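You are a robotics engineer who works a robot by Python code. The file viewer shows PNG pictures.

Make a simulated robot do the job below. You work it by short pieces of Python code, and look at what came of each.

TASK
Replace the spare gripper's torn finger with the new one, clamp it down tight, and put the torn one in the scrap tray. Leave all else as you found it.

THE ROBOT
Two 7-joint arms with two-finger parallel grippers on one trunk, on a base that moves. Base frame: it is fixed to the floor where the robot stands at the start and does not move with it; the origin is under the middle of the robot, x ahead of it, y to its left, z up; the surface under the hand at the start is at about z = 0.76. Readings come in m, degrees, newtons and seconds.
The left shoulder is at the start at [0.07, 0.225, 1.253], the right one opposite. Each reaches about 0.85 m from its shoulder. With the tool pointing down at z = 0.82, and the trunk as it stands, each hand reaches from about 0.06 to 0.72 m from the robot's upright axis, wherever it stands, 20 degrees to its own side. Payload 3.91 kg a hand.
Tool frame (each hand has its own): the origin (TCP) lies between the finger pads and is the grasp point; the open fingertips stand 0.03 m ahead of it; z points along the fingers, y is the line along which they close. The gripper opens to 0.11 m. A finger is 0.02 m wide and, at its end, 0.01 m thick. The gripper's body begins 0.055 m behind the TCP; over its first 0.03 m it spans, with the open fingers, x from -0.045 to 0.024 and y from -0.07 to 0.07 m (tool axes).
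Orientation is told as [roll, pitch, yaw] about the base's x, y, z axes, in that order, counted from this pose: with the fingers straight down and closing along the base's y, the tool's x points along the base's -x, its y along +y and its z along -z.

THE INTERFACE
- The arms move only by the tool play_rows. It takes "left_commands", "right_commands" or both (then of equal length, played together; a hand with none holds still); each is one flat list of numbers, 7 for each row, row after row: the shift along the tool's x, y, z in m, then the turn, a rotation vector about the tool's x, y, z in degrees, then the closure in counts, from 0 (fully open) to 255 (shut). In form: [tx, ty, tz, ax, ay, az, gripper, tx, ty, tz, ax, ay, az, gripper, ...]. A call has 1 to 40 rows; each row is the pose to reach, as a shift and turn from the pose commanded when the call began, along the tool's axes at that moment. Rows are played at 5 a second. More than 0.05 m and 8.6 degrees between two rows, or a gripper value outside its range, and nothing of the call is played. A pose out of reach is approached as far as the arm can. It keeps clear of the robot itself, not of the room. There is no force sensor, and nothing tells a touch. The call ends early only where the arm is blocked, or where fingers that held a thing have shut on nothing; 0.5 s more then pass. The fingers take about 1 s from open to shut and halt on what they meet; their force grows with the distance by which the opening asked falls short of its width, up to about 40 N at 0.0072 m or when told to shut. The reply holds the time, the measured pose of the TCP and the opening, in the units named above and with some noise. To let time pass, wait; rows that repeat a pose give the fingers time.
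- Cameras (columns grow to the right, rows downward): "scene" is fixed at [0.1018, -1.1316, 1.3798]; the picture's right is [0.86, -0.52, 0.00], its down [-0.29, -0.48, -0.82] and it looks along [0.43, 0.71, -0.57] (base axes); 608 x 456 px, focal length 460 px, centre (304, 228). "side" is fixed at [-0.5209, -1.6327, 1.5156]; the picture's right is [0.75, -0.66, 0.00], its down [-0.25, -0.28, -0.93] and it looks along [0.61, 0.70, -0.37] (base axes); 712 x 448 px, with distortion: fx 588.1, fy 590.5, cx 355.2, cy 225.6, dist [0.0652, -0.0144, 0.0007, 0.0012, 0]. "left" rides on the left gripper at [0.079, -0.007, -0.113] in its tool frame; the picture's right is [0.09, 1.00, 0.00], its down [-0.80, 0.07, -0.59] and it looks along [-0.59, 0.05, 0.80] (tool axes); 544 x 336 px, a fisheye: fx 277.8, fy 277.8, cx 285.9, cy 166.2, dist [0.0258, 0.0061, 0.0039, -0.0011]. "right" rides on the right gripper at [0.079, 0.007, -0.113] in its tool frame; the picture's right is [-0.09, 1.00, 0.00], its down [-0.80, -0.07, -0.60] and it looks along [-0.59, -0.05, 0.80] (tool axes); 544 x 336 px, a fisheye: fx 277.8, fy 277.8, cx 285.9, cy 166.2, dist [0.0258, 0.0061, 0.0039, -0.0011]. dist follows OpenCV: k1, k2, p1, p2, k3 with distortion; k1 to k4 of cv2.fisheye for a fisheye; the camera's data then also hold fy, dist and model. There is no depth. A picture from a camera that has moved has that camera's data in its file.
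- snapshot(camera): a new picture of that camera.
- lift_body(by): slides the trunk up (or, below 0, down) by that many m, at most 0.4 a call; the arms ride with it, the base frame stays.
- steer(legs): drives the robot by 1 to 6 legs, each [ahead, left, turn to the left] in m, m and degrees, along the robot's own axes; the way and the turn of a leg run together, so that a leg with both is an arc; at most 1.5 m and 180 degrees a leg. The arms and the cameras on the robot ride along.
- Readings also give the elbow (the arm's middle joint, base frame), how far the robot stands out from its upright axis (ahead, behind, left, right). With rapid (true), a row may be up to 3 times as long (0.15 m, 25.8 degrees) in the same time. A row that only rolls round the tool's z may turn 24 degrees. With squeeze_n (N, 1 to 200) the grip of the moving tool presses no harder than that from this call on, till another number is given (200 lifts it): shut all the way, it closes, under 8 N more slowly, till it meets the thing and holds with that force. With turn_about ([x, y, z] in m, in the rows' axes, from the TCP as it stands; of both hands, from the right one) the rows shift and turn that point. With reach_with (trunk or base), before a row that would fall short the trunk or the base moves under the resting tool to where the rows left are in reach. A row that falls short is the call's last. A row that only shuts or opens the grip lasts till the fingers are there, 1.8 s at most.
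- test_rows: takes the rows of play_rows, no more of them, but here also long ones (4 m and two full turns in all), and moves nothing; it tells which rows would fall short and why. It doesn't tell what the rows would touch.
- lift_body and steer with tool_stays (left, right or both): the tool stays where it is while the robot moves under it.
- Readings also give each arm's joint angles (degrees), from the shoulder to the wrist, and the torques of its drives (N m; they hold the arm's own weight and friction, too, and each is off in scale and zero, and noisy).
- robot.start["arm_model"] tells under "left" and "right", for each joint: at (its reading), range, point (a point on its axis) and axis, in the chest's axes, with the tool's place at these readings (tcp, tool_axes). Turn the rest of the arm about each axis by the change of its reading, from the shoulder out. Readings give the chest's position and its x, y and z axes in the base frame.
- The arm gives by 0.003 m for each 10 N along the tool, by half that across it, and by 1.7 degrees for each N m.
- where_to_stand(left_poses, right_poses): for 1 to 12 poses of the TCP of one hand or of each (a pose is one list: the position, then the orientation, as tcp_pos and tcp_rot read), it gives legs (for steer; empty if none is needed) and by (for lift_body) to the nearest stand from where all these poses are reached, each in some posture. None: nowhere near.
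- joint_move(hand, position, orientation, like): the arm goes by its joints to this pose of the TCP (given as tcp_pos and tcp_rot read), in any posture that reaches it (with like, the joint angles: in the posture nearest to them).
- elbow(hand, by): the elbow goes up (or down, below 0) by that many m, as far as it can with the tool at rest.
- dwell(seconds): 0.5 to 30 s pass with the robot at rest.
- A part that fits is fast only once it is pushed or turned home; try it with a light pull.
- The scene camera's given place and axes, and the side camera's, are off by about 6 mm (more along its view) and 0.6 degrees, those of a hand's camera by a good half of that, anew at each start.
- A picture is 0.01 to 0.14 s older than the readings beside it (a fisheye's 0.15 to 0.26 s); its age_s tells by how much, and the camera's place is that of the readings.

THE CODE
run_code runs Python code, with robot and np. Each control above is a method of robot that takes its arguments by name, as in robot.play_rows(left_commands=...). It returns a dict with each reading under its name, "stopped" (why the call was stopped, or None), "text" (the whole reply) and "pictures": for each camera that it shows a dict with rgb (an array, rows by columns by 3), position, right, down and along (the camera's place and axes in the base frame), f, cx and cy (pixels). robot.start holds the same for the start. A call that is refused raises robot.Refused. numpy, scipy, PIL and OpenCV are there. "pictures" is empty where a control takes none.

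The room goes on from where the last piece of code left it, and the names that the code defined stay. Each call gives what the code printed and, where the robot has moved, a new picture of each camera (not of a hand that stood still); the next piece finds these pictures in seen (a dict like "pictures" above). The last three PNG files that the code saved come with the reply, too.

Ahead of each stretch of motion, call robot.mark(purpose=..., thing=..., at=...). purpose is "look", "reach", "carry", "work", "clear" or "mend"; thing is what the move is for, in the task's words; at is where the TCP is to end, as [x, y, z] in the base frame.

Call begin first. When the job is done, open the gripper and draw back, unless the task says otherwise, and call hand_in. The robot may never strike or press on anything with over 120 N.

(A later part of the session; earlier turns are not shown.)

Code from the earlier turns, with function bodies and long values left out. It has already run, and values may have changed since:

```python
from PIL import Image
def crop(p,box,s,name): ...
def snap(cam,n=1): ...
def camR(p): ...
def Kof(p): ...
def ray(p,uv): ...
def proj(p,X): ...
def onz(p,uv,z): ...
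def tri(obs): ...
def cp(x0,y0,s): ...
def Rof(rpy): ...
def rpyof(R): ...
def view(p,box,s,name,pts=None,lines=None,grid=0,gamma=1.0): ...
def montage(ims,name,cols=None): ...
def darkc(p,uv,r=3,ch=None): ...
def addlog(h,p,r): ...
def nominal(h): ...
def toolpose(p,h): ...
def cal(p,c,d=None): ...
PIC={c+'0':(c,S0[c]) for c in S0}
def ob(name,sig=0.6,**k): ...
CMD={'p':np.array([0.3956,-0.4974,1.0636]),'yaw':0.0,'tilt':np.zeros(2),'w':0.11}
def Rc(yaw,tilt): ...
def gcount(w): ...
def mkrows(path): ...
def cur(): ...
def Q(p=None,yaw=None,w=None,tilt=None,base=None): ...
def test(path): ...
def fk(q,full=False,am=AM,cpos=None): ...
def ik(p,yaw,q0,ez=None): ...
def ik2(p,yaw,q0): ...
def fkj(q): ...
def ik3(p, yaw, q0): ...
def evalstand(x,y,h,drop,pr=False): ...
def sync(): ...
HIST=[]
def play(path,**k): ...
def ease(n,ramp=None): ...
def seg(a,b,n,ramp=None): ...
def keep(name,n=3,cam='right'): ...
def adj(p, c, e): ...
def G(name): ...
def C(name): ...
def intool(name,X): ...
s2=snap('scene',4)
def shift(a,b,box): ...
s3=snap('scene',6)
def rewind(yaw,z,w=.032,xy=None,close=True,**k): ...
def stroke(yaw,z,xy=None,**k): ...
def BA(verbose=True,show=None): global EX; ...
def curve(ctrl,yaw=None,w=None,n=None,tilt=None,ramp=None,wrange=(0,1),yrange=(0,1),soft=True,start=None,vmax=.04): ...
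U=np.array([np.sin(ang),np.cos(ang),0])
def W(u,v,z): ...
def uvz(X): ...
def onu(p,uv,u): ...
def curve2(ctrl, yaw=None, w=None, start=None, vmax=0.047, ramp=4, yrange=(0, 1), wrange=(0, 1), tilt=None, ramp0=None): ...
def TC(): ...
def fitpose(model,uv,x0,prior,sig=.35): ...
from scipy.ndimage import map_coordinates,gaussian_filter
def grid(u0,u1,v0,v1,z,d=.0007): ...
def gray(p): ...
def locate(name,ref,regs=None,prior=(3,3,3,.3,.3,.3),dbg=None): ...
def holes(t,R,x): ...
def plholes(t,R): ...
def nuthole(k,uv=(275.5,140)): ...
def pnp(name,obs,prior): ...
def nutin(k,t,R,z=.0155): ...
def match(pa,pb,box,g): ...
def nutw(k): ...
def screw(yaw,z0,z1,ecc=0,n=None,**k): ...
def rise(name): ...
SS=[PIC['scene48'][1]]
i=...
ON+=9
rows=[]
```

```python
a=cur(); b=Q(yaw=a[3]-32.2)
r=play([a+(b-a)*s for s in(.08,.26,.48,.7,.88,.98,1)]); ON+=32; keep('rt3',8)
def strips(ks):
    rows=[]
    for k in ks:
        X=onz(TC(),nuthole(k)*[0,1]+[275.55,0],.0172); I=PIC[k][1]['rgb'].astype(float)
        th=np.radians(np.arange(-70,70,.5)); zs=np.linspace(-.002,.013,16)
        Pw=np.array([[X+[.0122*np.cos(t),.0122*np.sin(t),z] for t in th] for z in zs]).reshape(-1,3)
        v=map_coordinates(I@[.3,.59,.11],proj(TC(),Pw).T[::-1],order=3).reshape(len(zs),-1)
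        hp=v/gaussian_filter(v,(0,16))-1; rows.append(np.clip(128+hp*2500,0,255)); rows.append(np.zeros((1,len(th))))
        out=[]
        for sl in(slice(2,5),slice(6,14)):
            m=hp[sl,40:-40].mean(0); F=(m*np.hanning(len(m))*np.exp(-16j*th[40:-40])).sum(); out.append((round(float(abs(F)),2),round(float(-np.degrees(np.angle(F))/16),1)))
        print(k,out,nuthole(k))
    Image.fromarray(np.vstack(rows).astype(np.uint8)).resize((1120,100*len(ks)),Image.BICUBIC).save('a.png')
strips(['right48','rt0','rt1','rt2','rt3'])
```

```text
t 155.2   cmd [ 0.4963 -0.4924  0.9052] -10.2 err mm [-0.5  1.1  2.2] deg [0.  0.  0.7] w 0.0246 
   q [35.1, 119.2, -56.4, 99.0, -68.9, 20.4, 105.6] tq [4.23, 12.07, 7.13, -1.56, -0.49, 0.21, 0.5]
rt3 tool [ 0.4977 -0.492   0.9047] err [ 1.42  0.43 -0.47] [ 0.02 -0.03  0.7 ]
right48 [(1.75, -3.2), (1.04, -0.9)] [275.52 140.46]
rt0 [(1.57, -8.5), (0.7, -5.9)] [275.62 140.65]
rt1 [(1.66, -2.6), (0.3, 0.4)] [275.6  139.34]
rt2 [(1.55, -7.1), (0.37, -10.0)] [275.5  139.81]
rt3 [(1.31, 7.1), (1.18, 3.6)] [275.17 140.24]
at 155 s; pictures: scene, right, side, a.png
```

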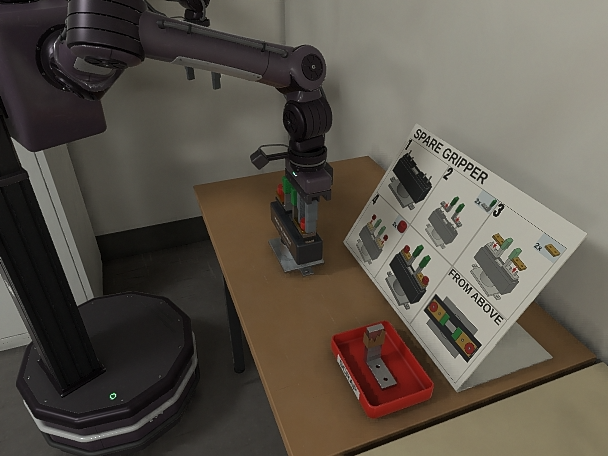

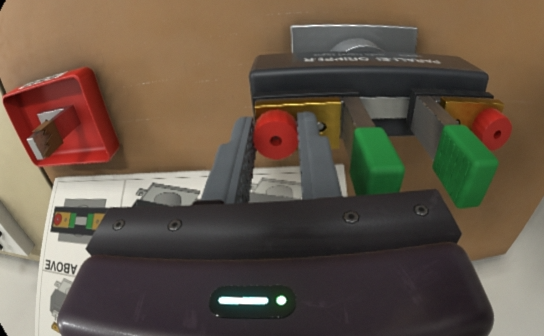

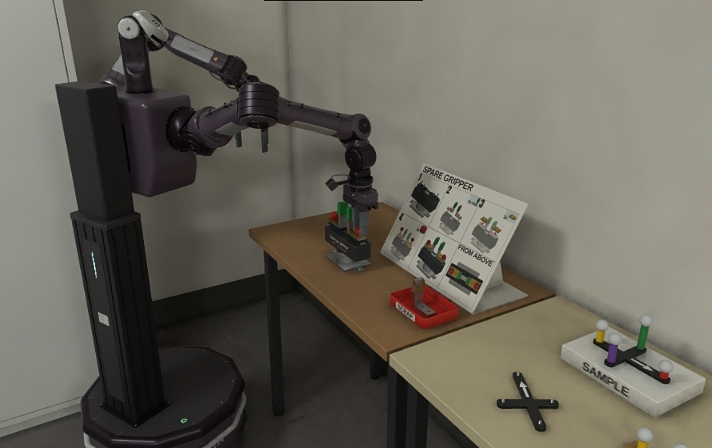

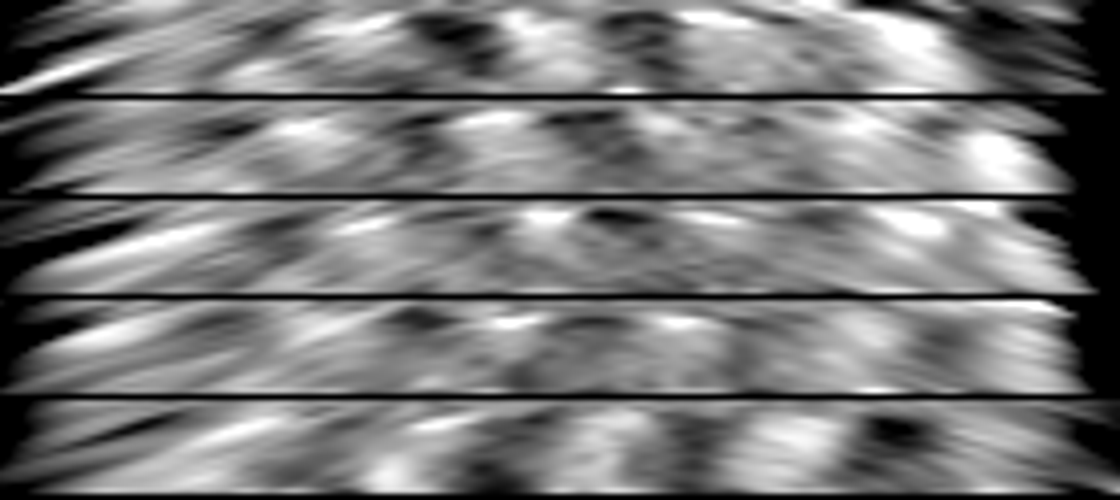

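```python
END=np.array([.41,-.51,1.03])
robot.mark(purpose='clear',thing="the spare gripper",at=END.tolist())
a=Q(w=.033)
path=curve2([CMD['p']+[0,0,.04]-.001*U,W(-.008,-.015,1.01),END],start=a,ramp=3,ramp0=3,vmax=.025)
k=0
for q in path:
    if q[2]>.98: k+=1; q[4]=min(.11,.033+.02*k)
path[-1][4]=.11
r=play([a]+path)
sF=snap('scene',6); dF=snap('side',5); keep('rightF',3)
montage([view(q,(255,155,335,280),8,None,gamma=.75) for q in (PIC['scene1'][1],sF)],'a.png')
view(dF,(290,180,480,340),6,'b.png',gamma=.8)
print(match(PIC['scene1'][1],sF,(298,214,317,232),(0,0)),shift(PIC['scene1'][1],sF,(272,250,328,280)),shift(PIC['scene1'][1],sF,(330,385,440,422)),shift(PIC['scene1'][1],sF,(400,150,560,330)))
```

```text
t 158.3   cmd [ 0.41 -0.51  1.03] -10.2 err mm [-1.1 -0.4  1. ] deg [0.  0.  0.1] w 0.1101 
   q [36.3, 143.3, -55.0, 105.7, -73.1, 37.2, 96.4] tq [-0.47, 9.2, 6.73, -3.67, 0.03, 0.07, -0.05]
rightF tool [ 0.4113 -0.5097  1.0303] err [1.27 0.31 0.27] [-0.1   0.05  0.15]
(array([ 0.2584, -0.0072]), np.float64(0.05701860821134883)) (0.998, array([-0.0012, -0.0123])) (0.968, array([0.0391, 0.0498])) (0.999, array([0.0044, 0.001 ]))
at 158 s; pictures: scene, right, side, a.png, b.png
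```

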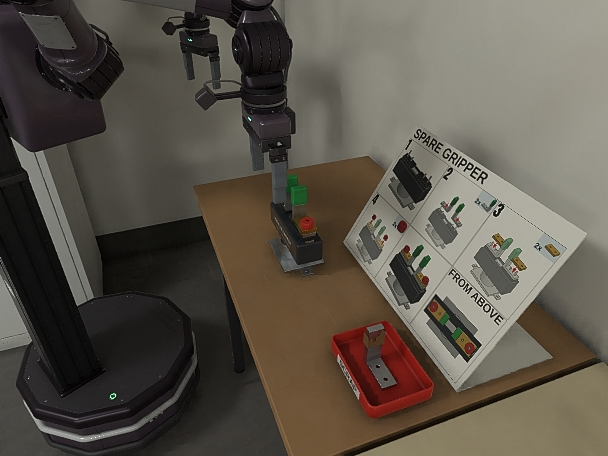

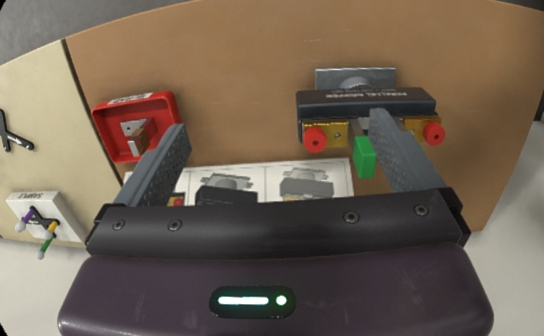

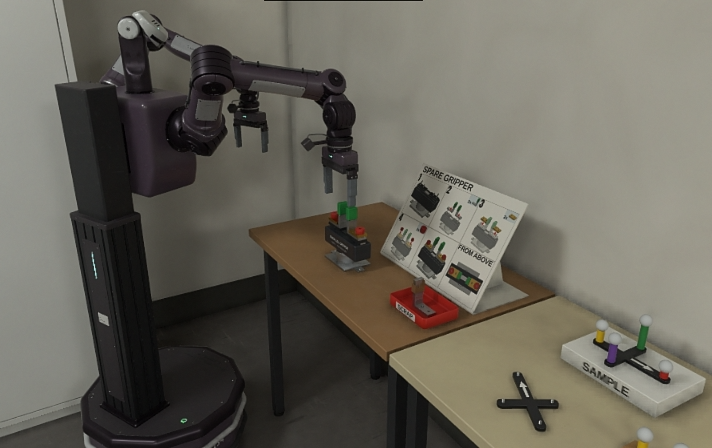

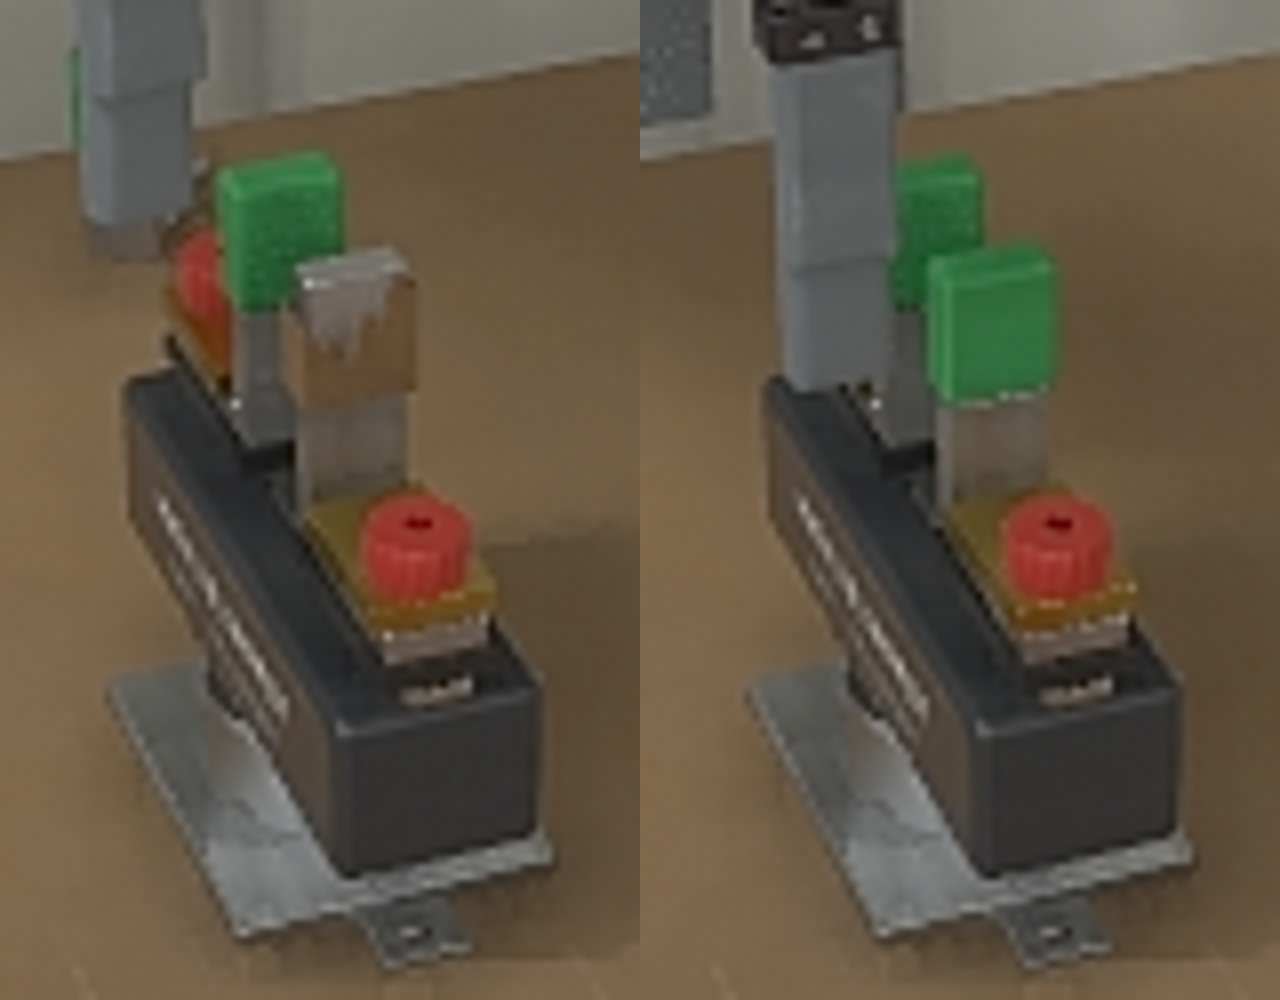

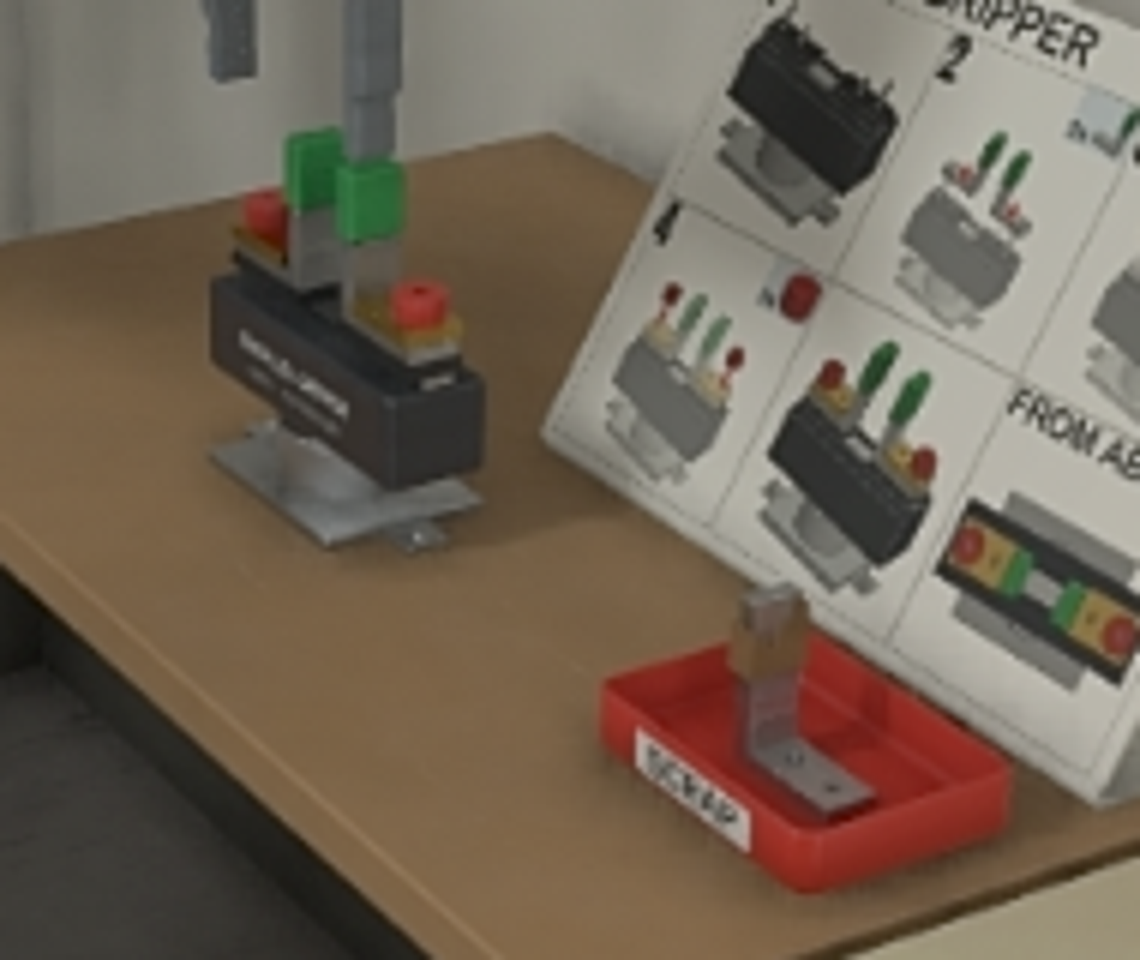

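Request:
hand_in()

```text
Handed in.
```

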